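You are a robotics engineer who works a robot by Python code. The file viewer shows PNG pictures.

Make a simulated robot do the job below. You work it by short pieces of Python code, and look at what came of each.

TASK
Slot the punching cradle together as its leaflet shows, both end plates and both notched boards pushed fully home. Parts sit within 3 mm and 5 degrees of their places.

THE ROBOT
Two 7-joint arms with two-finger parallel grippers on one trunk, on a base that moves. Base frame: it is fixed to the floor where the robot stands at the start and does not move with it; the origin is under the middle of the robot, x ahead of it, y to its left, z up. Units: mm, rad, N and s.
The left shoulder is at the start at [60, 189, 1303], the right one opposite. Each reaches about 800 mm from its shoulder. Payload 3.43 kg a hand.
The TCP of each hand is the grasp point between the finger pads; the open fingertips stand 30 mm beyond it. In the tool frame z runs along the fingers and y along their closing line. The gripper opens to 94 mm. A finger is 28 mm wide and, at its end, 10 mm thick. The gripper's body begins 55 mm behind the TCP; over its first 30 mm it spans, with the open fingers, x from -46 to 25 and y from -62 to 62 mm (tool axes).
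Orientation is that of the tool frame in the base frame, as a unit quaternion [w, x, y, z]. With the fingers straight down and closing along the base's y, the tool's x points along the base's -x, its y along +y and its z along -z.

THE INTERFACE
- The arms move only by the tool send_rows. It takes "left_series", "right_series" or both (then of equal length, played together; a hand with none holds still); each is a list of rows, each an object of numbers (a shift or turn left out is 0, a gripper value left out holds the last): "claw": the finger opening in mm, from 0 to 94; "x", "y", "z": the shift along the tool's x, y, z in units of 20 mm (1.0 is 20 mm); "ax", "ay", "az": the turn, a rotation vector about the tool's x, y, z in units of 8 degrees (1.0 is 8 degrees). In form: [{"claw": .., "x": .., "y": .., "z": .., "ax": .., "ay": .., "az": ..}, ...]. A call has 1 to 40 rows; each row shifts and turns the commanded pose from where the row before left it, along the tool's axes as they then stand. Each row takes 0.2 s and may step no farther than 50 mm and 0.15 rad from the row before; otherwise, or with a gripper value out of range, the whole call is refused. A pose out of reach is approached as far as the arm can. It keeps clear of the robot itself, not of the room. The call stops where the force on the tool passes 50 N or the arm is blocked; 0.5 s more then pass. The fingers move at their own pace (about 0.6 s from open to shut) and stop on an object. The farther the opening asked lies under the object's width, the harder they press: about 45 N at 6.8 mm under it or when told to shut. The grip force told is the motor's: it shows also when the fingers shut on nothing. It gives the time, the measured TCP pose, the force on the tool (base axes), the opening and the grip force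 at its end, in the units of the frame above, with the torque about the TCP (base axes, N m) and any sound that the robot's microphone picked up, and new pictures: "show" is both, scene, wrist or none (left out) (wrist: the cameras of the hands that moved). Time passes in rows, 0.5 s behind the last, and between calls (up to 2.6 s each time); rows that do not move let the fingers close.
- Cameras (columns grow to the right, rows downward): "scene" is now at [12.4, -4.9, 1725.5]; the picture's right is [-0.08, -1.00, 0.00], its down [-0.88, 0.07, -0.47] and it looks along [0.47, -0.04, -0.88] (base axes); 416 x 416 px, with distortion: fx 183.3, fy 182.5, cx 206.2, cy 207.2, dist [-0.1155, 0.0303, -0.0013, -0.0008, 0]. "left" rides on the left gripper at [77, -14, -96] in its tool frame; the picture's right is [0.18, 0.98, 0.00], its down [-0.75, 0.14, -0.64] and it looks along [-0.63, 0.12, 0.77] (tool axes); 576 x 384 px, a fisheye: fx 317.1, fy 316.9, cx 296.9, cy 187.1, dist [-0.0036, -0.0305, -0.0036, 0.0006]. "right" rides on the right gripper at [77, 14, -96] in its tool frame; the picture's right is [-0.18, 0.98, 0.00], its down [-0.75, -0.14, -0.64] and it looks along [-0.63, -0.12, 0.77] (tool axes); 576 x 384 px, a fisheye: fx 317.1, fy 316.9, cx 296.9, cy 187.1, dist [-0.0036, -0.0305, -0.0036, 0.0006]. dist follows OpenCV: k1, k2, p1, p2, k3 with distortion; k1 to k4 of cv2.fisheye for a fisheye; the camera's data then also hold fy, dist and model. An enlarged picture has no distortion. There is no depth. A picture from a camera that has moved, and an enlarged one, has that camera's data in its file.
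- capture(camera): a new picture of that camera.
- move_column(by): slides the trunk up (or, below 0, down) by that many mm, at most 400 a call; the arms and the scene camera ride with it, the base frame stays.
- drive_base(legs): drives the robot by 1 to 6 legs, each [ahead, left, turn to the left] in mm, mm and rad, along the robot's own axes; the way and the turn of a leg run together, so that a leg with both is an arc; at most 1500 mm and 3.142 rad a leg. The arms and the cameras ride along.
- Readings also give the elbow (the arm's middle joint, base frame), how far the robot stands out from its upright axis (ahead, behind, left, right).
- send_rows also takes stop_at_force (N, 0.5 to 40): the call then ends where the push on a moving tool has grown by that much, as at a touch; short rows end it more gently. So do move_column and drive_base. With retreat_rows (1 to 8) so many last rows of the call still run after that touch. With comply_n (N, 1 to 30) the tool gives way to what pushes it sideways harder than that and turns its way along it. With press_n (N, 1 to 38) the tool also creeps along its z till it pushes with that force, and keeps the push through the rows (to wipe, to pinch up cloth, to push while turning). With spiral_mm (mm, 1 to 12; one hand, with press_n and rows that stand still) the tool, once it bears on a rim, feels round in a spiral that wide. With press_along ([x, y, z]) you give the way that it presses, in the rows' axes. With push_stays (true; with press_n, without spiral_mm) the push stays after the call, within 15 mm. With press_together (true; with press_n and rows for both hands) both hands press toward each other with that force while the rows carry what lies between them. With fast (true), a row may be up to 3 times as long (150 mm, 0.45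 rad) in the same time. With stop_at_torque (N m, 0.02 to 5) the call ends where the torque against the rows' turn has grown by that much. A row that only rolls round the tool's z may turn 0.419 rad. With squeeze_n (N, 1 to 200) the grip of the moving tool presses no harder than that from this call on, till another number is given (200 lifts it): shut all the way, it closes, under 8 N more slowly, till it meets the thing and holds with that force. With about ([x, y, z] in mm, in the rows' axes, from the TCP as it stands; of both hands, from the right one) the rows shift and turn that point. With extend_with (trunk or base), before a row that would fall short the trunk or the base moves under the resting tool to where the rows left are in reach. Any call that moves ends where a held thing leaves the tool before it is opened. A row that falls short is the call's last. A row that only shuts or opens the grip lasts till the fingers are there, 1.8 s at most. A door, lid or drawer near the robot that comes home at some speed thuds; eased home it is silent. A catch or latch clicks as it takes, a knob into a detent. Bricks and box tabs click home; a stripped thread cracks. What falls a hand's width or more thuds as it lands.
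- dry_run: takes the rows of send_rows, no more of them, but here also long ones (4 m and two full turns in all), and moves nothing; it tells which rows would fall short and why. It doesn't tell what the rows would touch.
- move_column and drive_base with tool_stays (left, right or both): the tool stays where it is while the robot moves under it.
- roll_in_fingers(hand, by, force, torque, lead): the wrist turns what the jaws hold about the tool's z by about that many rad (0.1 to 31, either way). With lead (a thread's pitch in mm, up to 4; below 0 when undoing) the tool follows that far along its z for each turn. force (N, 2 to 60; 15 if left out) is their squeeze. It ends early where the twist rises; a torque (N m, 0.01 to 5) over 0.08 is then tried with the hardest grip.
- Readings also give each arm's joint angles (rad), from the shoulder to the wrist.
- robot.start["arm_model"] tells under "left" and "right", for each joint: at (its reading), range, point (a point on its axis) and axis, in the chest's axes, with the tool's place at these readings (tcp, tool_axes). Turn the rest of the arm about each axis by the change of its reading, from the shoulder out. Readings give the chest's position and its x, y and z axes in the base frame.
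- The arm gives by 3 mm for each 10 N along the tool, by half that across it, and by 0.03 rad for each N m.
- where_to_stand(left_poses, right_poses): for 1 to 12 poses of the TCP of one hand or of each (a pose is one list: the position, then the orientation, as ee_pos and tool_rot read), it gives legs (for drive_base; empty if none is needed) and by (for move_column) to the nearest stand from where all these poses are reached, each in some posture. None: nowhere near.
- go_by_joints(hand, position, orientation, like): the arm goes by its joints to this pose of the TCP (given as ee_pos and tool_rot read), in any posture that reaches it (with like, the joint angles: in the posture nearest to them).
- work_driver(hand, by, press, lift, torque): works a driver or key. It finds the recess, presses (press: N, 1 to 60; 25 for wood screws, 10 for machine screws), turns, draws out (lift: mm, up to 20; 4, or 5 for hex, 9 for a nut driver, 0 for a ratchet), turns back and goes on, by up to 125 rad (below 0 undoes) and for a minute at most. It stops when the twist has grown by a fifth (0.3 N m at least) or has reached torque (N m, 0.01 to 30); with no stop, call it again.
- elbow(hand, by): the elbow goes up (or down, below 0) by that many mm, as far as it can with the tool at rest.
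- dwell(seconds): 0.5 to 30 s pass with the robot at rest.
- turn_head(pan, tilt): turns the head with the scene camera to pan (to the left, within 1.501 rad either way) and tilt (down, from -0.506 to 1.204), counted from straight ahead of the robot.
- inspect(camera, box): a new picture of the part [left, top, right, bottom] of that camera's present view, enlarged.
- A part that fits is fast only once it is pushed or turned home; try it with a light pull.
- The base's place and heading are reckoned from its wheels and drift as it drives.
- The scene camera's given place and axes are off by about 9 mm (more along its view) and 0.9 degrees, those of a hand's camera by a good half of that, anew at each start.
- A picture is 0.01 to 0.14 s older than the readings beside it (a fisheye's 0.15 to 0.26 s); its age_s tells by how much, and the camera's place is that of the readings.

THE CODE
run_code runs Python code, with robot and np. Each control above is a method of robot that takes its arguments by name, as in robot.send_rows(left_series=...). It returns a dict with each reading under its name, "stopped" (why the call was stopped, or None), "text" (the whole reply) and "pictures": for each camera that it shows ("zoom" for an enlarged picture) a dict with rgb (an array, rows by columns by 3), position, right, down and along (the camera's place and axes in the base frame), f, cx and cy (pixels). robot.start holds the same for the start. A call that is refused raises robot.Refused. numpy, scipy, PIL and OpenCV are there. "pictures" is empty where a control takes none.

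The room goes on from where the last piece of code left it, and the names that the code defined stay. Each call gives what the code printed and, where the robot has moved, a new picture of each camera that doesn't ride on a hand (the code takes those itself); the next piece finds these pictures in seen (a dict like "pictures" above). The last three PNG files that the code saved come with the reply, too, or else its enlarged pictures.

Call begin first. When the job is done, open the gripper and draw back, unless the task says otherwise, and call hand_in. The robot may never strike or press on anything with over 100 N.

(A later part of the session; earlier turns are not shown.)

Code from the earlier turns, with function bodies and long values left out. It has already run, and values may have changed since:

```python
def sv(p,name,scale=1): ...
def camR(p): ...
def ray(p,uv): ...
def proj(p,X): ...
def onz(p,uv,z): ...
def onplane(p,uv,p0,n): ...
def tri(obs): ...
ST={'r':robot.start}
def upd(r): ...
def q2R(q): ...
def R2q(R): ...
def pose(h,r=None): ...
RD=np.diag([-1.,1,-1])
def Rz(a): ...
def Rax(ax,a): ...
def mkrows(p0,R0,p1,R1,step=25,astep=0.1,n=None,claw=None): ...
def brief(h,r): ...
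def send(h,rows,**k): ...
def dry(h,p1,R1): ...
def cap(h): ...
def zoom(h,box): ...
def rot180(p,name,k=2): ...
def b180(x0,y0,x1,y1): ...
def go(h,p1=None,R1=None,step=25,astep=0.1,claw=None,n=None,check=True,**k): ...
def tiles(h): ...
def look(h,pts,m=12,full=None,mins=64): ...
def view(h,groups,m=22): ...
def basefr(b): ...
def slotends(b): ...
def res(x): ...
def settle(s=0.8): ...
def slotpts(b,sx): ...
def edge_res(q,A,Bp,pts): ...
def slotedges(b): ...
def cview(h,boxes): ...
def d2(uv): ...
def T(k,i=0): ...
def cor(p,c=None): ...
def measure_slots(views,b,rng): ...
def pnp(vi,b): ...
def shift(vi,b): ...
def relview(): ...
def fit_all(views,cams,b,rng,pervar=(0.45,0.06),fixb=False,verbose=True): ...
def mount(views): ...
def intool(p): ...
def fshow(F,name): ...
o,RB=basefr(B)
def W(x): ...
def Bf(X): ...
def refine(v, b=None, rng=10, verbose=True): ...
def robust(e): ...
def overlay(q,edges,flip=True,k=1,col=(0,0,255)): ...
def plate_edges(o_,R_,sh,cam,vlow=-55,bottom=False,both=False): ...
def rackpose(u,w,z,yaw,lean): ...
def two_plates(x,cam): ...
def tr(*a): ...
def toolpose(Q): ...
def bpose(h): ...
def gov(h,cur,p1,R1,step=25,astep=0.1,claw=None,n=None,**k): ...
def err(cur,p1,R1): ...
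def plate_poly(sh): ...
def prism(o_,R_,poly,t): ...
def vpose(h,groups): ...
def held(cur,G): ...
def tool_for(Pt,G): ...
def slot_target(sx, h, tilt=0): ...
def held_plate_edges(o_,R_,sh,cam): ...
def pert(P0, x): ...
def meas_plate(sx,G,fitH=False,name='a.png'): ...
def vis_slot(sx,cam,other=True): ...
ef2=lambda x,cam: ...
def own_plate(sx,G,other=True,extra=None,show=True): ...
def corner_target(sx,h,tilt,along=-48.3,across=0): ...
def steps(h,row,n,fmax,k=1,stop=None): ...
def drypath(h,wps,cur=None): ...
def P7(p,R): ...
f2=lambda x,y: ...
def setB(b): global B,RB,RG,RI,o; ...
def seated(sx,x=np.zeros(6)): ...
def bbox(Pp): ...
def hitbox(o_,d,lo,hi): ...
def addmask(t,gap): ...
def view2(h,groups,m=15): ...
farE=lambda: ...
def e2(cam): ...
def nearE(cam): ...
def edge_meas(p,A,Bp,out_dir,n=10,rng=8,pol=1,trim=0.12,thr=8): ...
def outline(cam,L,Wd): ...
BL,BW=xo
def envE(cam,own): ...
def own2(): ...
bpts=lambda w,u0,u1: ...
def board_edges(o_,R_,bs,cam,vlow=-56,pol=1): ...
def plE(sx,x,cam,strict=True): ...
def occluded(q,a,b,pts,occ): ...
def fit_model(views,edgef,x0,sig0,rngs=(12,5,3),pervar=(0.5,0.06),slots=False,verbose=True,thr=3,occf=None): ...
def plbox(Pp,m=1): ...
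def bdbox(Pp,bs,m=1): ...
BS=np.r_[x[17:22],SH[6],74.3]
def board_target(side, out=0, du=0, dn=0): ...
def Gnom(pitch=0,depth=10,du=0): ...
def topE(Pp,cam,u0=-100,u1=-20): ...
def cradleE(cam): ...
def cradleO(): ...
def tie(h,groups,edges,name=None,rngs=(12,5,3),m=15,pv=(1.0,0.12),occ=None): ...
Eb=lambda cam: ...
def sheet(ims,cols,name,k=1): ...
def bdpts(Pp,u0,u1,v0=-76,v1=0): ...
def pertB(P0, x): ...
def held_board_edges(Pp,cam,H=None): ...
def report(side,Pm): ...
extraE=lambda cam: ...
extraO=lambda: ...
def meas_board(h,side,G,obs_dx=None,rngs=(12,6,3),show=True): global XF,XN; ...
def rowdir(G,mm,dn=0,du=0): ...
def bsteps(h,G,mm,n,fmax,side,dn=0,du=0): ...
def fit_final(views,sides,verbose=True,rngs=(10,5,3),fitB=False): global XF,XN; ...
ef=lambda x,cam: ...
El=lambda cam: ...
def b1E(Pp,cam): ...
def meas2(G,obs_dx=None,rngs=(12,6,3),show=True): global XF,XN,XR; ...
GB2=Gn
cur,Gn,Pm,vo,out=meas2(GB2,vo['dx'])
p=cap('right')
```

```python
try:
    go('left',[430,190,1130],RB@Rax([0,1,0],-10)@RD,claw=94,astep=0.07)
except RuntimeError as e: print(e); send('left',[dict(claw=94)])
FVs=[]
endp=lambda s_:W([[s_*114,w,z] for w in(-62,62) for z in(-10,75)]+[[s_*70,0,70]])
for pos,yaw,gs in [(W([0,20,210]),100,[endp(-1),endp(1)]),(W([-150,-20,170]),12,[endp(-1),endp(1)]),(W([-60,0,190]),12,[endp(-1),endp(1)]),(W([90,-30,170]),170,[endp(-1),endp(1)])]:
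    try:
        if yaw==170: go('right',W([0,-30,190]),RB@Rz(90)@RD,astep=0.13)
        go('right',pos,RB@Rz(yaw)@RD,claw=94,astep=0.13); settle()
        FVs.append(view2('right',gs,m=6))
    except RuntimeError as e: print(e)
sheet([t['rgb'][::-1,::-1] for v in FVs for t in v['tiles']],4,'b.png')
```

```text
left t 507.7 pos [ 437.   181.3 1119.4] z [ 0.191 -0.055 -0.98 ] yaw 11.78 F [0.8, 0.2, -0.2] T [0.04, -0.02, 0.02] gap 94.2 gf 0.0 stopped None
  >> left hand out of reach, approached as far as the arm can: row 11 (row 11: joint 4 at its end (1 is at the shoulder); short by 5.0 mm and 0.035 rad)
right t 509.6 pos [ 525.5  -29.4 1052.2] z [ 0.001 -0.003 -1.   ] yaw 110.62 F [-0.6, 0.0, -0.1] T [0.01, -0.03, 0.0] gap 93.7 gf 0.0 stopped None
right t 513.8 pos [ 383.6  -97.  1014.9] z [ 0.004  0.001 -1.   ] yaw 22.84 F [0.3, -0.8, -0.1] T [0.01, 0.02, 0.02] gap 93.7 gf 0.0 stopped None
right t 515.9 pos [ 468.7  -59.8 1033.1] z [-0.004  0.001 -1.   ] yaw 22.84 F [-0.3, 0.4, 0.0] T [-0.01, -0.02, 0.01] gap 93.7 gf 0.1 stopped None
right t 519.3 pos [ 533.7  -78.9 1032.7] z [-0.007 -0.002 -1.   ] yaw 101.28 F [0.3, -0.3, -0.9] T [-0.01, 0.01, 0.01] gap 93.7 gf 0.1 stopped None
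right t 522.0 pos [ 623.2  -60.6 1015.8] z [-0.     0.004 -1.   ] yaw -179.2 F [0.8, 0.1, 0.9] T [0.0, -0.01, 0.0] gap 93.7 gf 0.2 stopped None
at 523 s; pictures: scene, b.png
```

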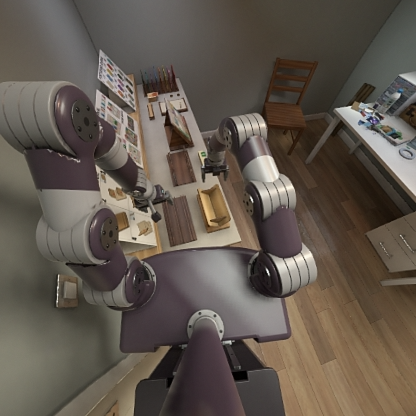

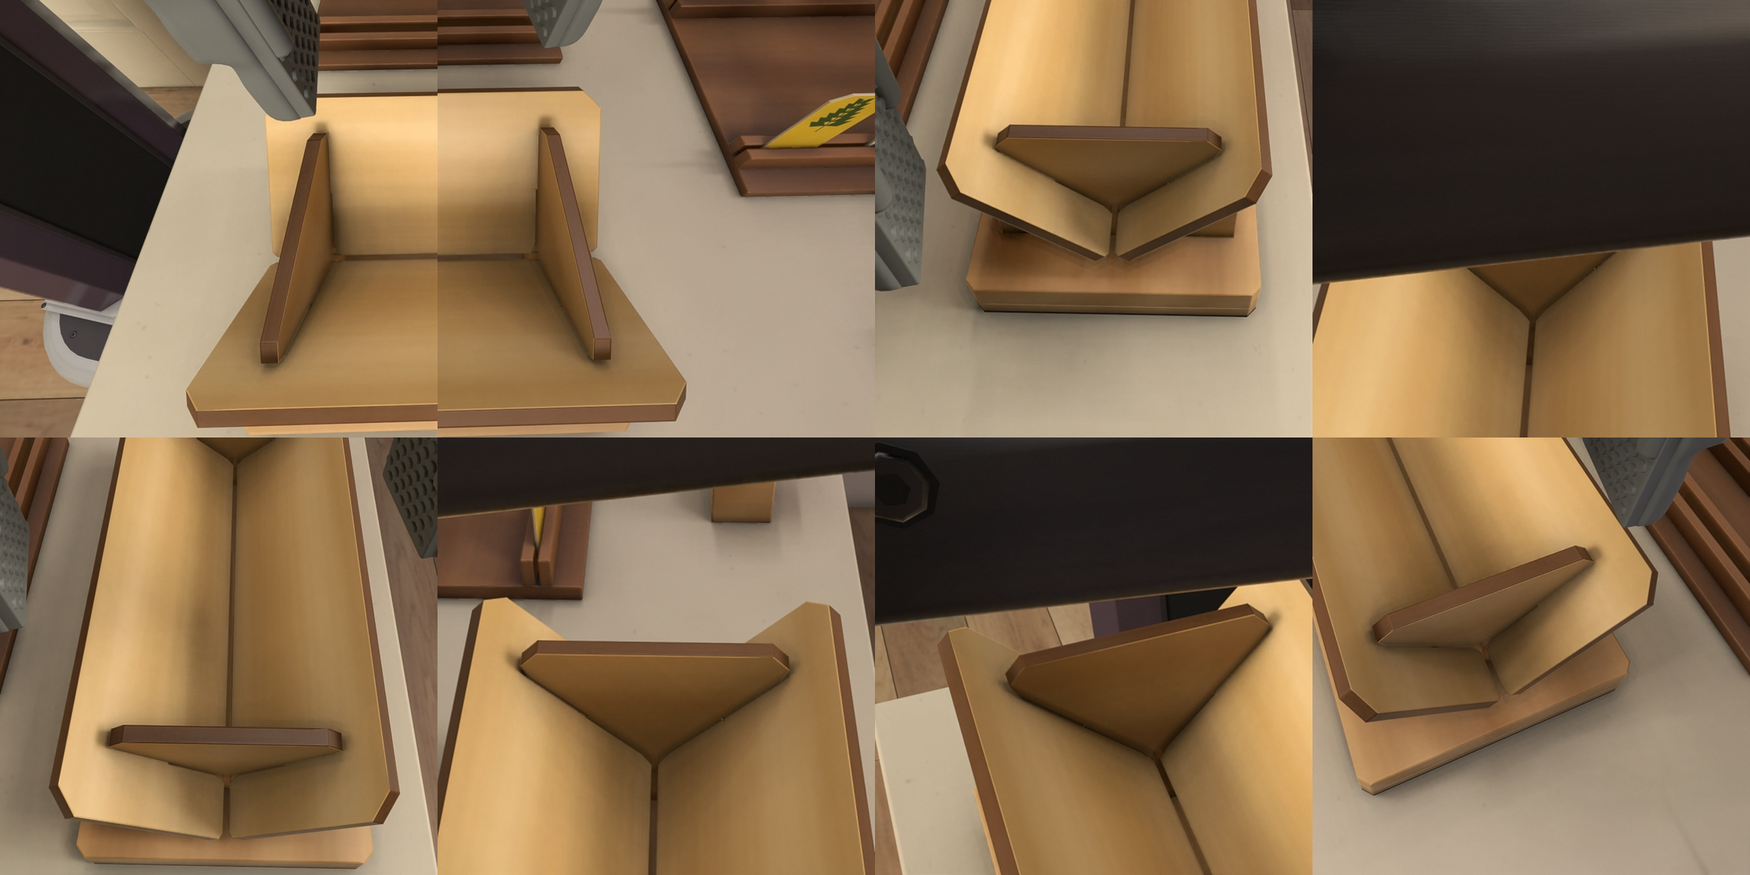

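```python
def ef(x,cam):
    E=[]
    for sx,xx in((-1,x[:6]),(1,x[6:12])):
        Pp=seated(sx,xx); e=plE(sx,xx,cam); E+=[e[0]]+[k for k in e[1:] if k[3]==8]
    E+=outline(cam,BL,BW)
    for i,s_ in enumerate((-1,1)): E+=b1E(pertB(board_target(s_),x[12+6*i:18+6*i]),cam)
    return E
oc=lambda x:[plbox(seated(-1,x[:6]),0.3),plbox(seated(1,x[6:12]),0.3)]+[bdbox(pertB(board_target(s_),x[12+6*i:18+6*i]),BS,0.3) for i,s_ in enumerate((-1,1))]
x0=np.r_[-0.3,0,-.3,0,0,0,-0.3,0,-.3,0,0,0,np.zeros(12)]
x=fit_model(FVs,ef,x0,[1,.5,2,1.5,1,.5]*2+[1.5,1.5,2,1,1,.5]*2,rngs=(10,6,4,3),pervar=(1.0,0.1),occf=oc,verbose=False)
print(ST['fit']); print('near plate (along slot, across, up | deg)',x[:6]); print('far plate',x[6:12])
for i,s_ in enumerate((-1,1)): report(s_,pertB(board_target(s_),x[12+6*i:18+6*i]))
sheet([overlay(q,[e for e in ef(x,q['position']) if e[3]]) for v in FVs for q in v['Q']],4,'a.png')
```

```text
(413, np.float64(0.1211173243503985), np.float64(0.9418886198547215))
near plate (along slot, across, up | deg) [-0.383 -0.013  0.197 -0.358  0.095 -0.053]
far plate [-0.3   -0.007 -0.286 -0.165  0.044  0.02 ]
  notch mouths (along, normal, out): near [-0.106  1.625  0.063] far [-0.106  1.707  0.058] rot [2.704 0.002 0.028]
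  notch mouths (along, normal, out): near [-0.424 -0.639 -0.547] far [-0.424 -0.451 -0.591] rot [-0.128  0.015  0.064]
at 523 s; pictures: a.png
```

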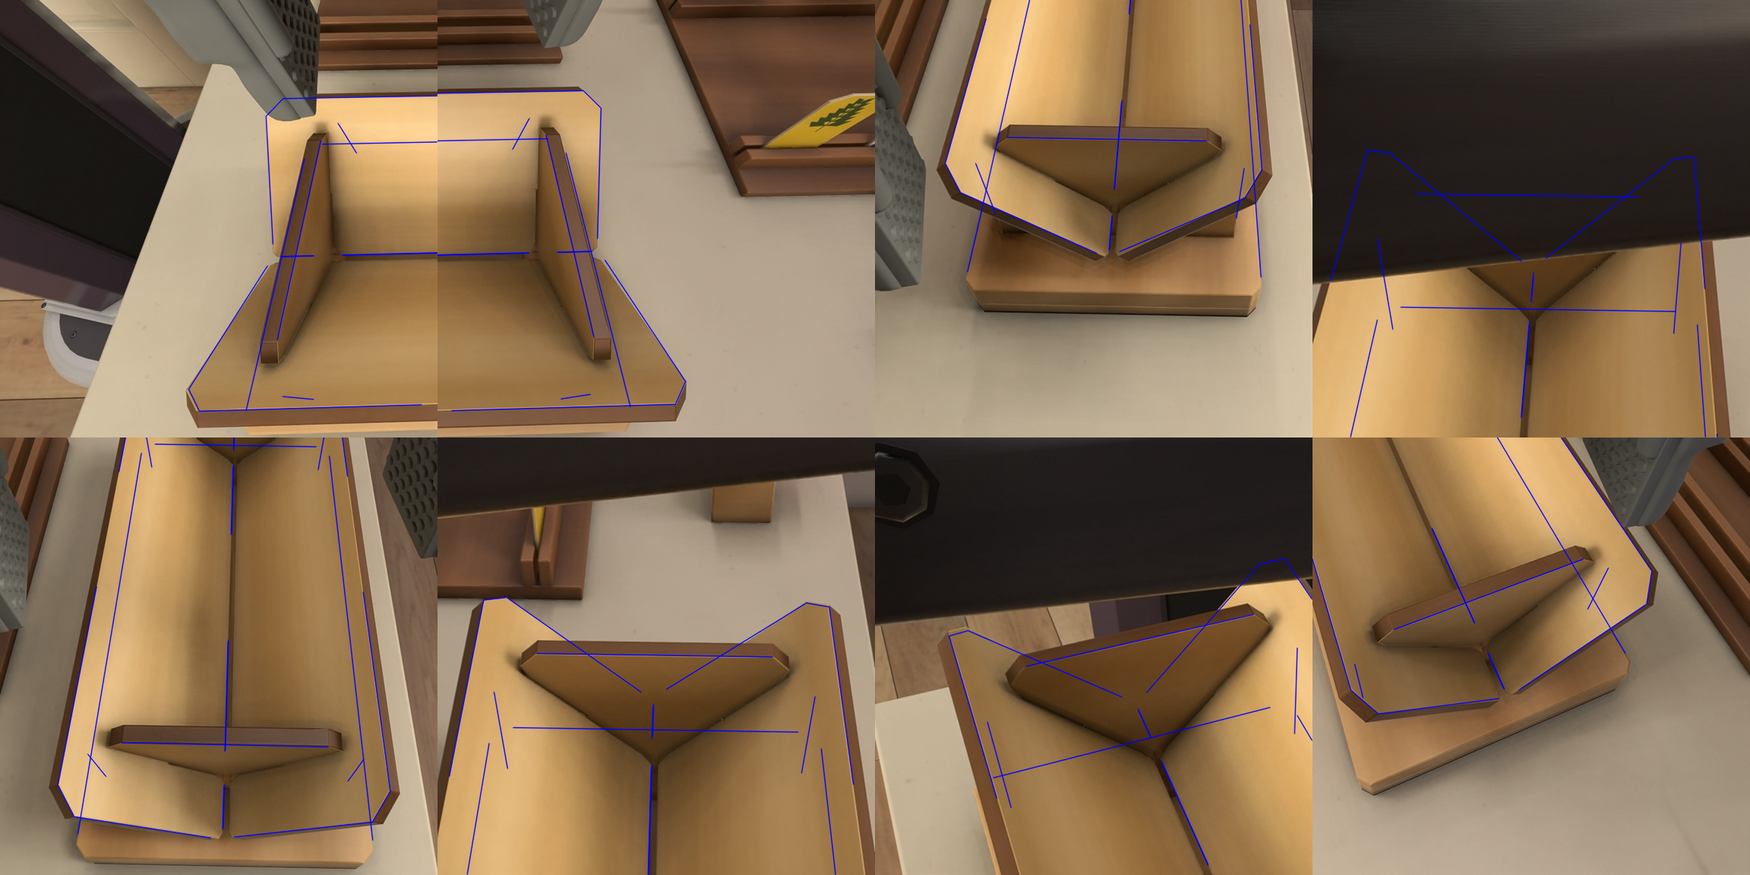

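```python
_b1E=b1E
def b1E(Pp,cam):
    return [e[:4]+(1,) if (e[3] and (Pp[1].T@((e[0]+e[1])/2-Pp[0]))[2]<-73) else e for e in _b1E(Pp,cam)]
for v in FVs: v.pop('dx',None)
x=fit_model(FVs,ef,x0,[1,.5,2,1.5,1,.5]*2+[1.5,1.5,2,1,1,.5]*2,rngs=(10,6,4,3),pervar=(1.0,0.1),occf=oc,verbose=False)
print(ST['fit']); print('near plate (along slot, across, up | deg)',x[:6]); print('far plate',x[6:12])
for i,s_ in enumerate((-1,1)): report(s_,pertB(board_target(s_),x[12+6*i:18+6*i]))
sheet([overlay(q,[e for e in ef(x,q['position']) if e[3]],True,1.4) for q in (FVs[1]['Q'][0],FVs[3]['Q'][1])],2,'a.png')
```

```text
(421, np.float64(0.1046378917026232), np.float64(0.9857482185273159))
near plate (along slot, across, up | deg) [-0.375  0.015 -0.221 -0.169  0.084 -0.076]
far plate [-0.3    0.022 -0.199 -0.033 -0.044 -0.017]
  notch mouths (along, normal, out): near [-0.099 -0.916  0.888] far [-0.099 -0.917  0.754] rot [ 0.036  0.045 -0.   ]
  notch mouths (along, normal, out): near [-0.188 -0.326 -0.707] far [-0.189 -0.517 -0.544] rot [-0.168 -0.055 -0.065]
at 523 s; pictures: a.png
```

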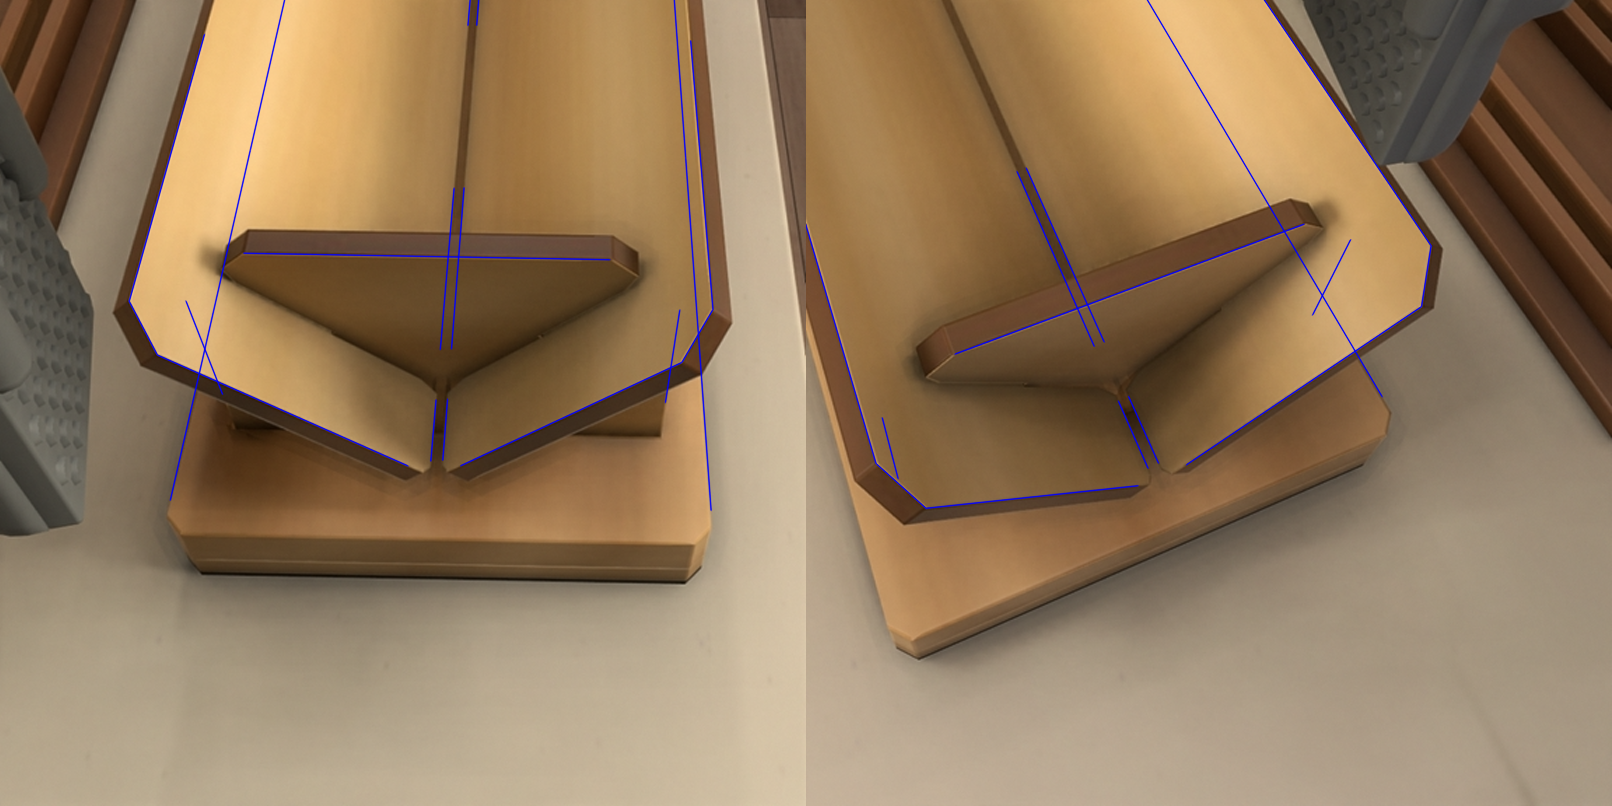

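```python
go('right',W([40,-80,220]),RB@Rz(100)@RD,astep=0.13)
go('right',[440,-270,1110],Rz(30)@RD,astep=0.13,claw=94)
r=settle(2); print(r['left_ee_pos'],r['left_finger_gap'],r['right_ee_pos'],r['right_finger_gap'])
z=zoom('scene',[140,130,250,250]); sv(z,'a.png',2)
```

```text
right t 525.2 pos [ 582.4 -119.5 1062.5] z [ 0.004  0.002 -1.   ] yaw 110.78 F [-0.1, -0.1, -0.2] T [-0.01, 0.0, 0.03] gap 93.7 gf 0.0 stopped None
right t 528.2 pos [ 438.8 -270.3 1111.4] z [-0.002  0.001 -1.   ] yaw 30.13 F [0.0, 0.4, -0.4] T [-0.02, -0.01, 0.01] gap 93.7 gf 0.1 stopped None
[436.9, 180.8, 1119.2] 94.2 [438.7, -270.4, 1111.5] 93.7
at 530 s; pictures: scene, a.png
```

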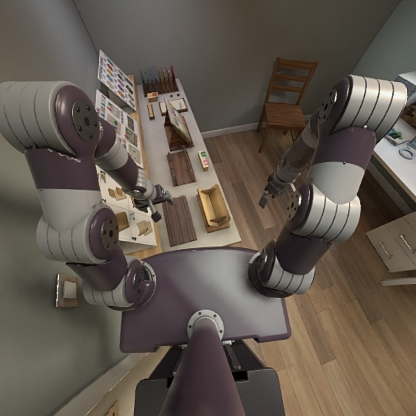

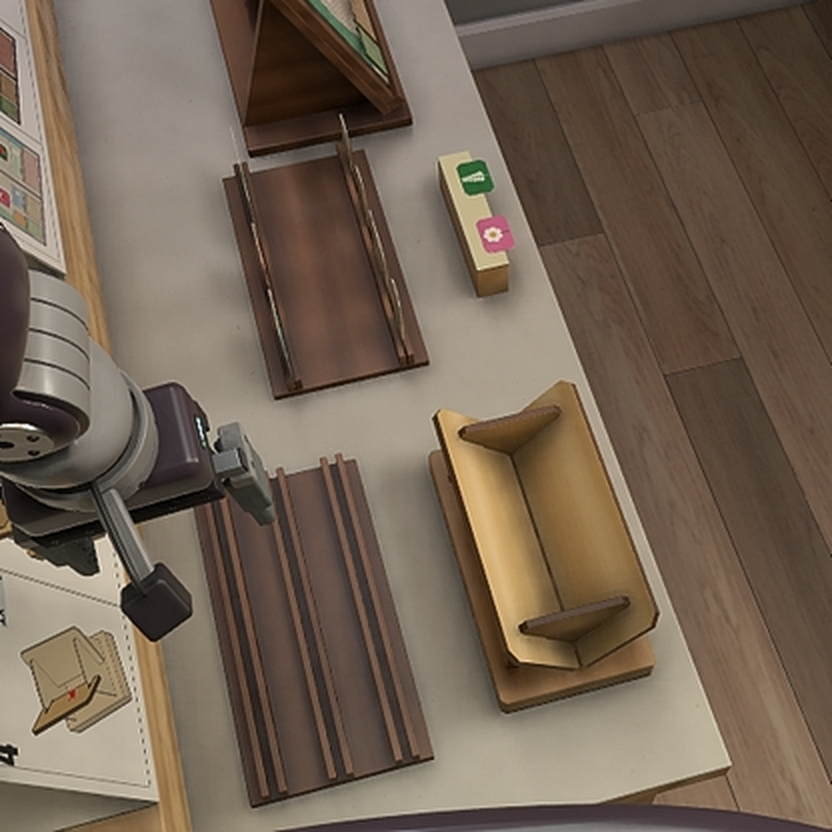

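Request:
hand_in()

```text
Handed in.
```

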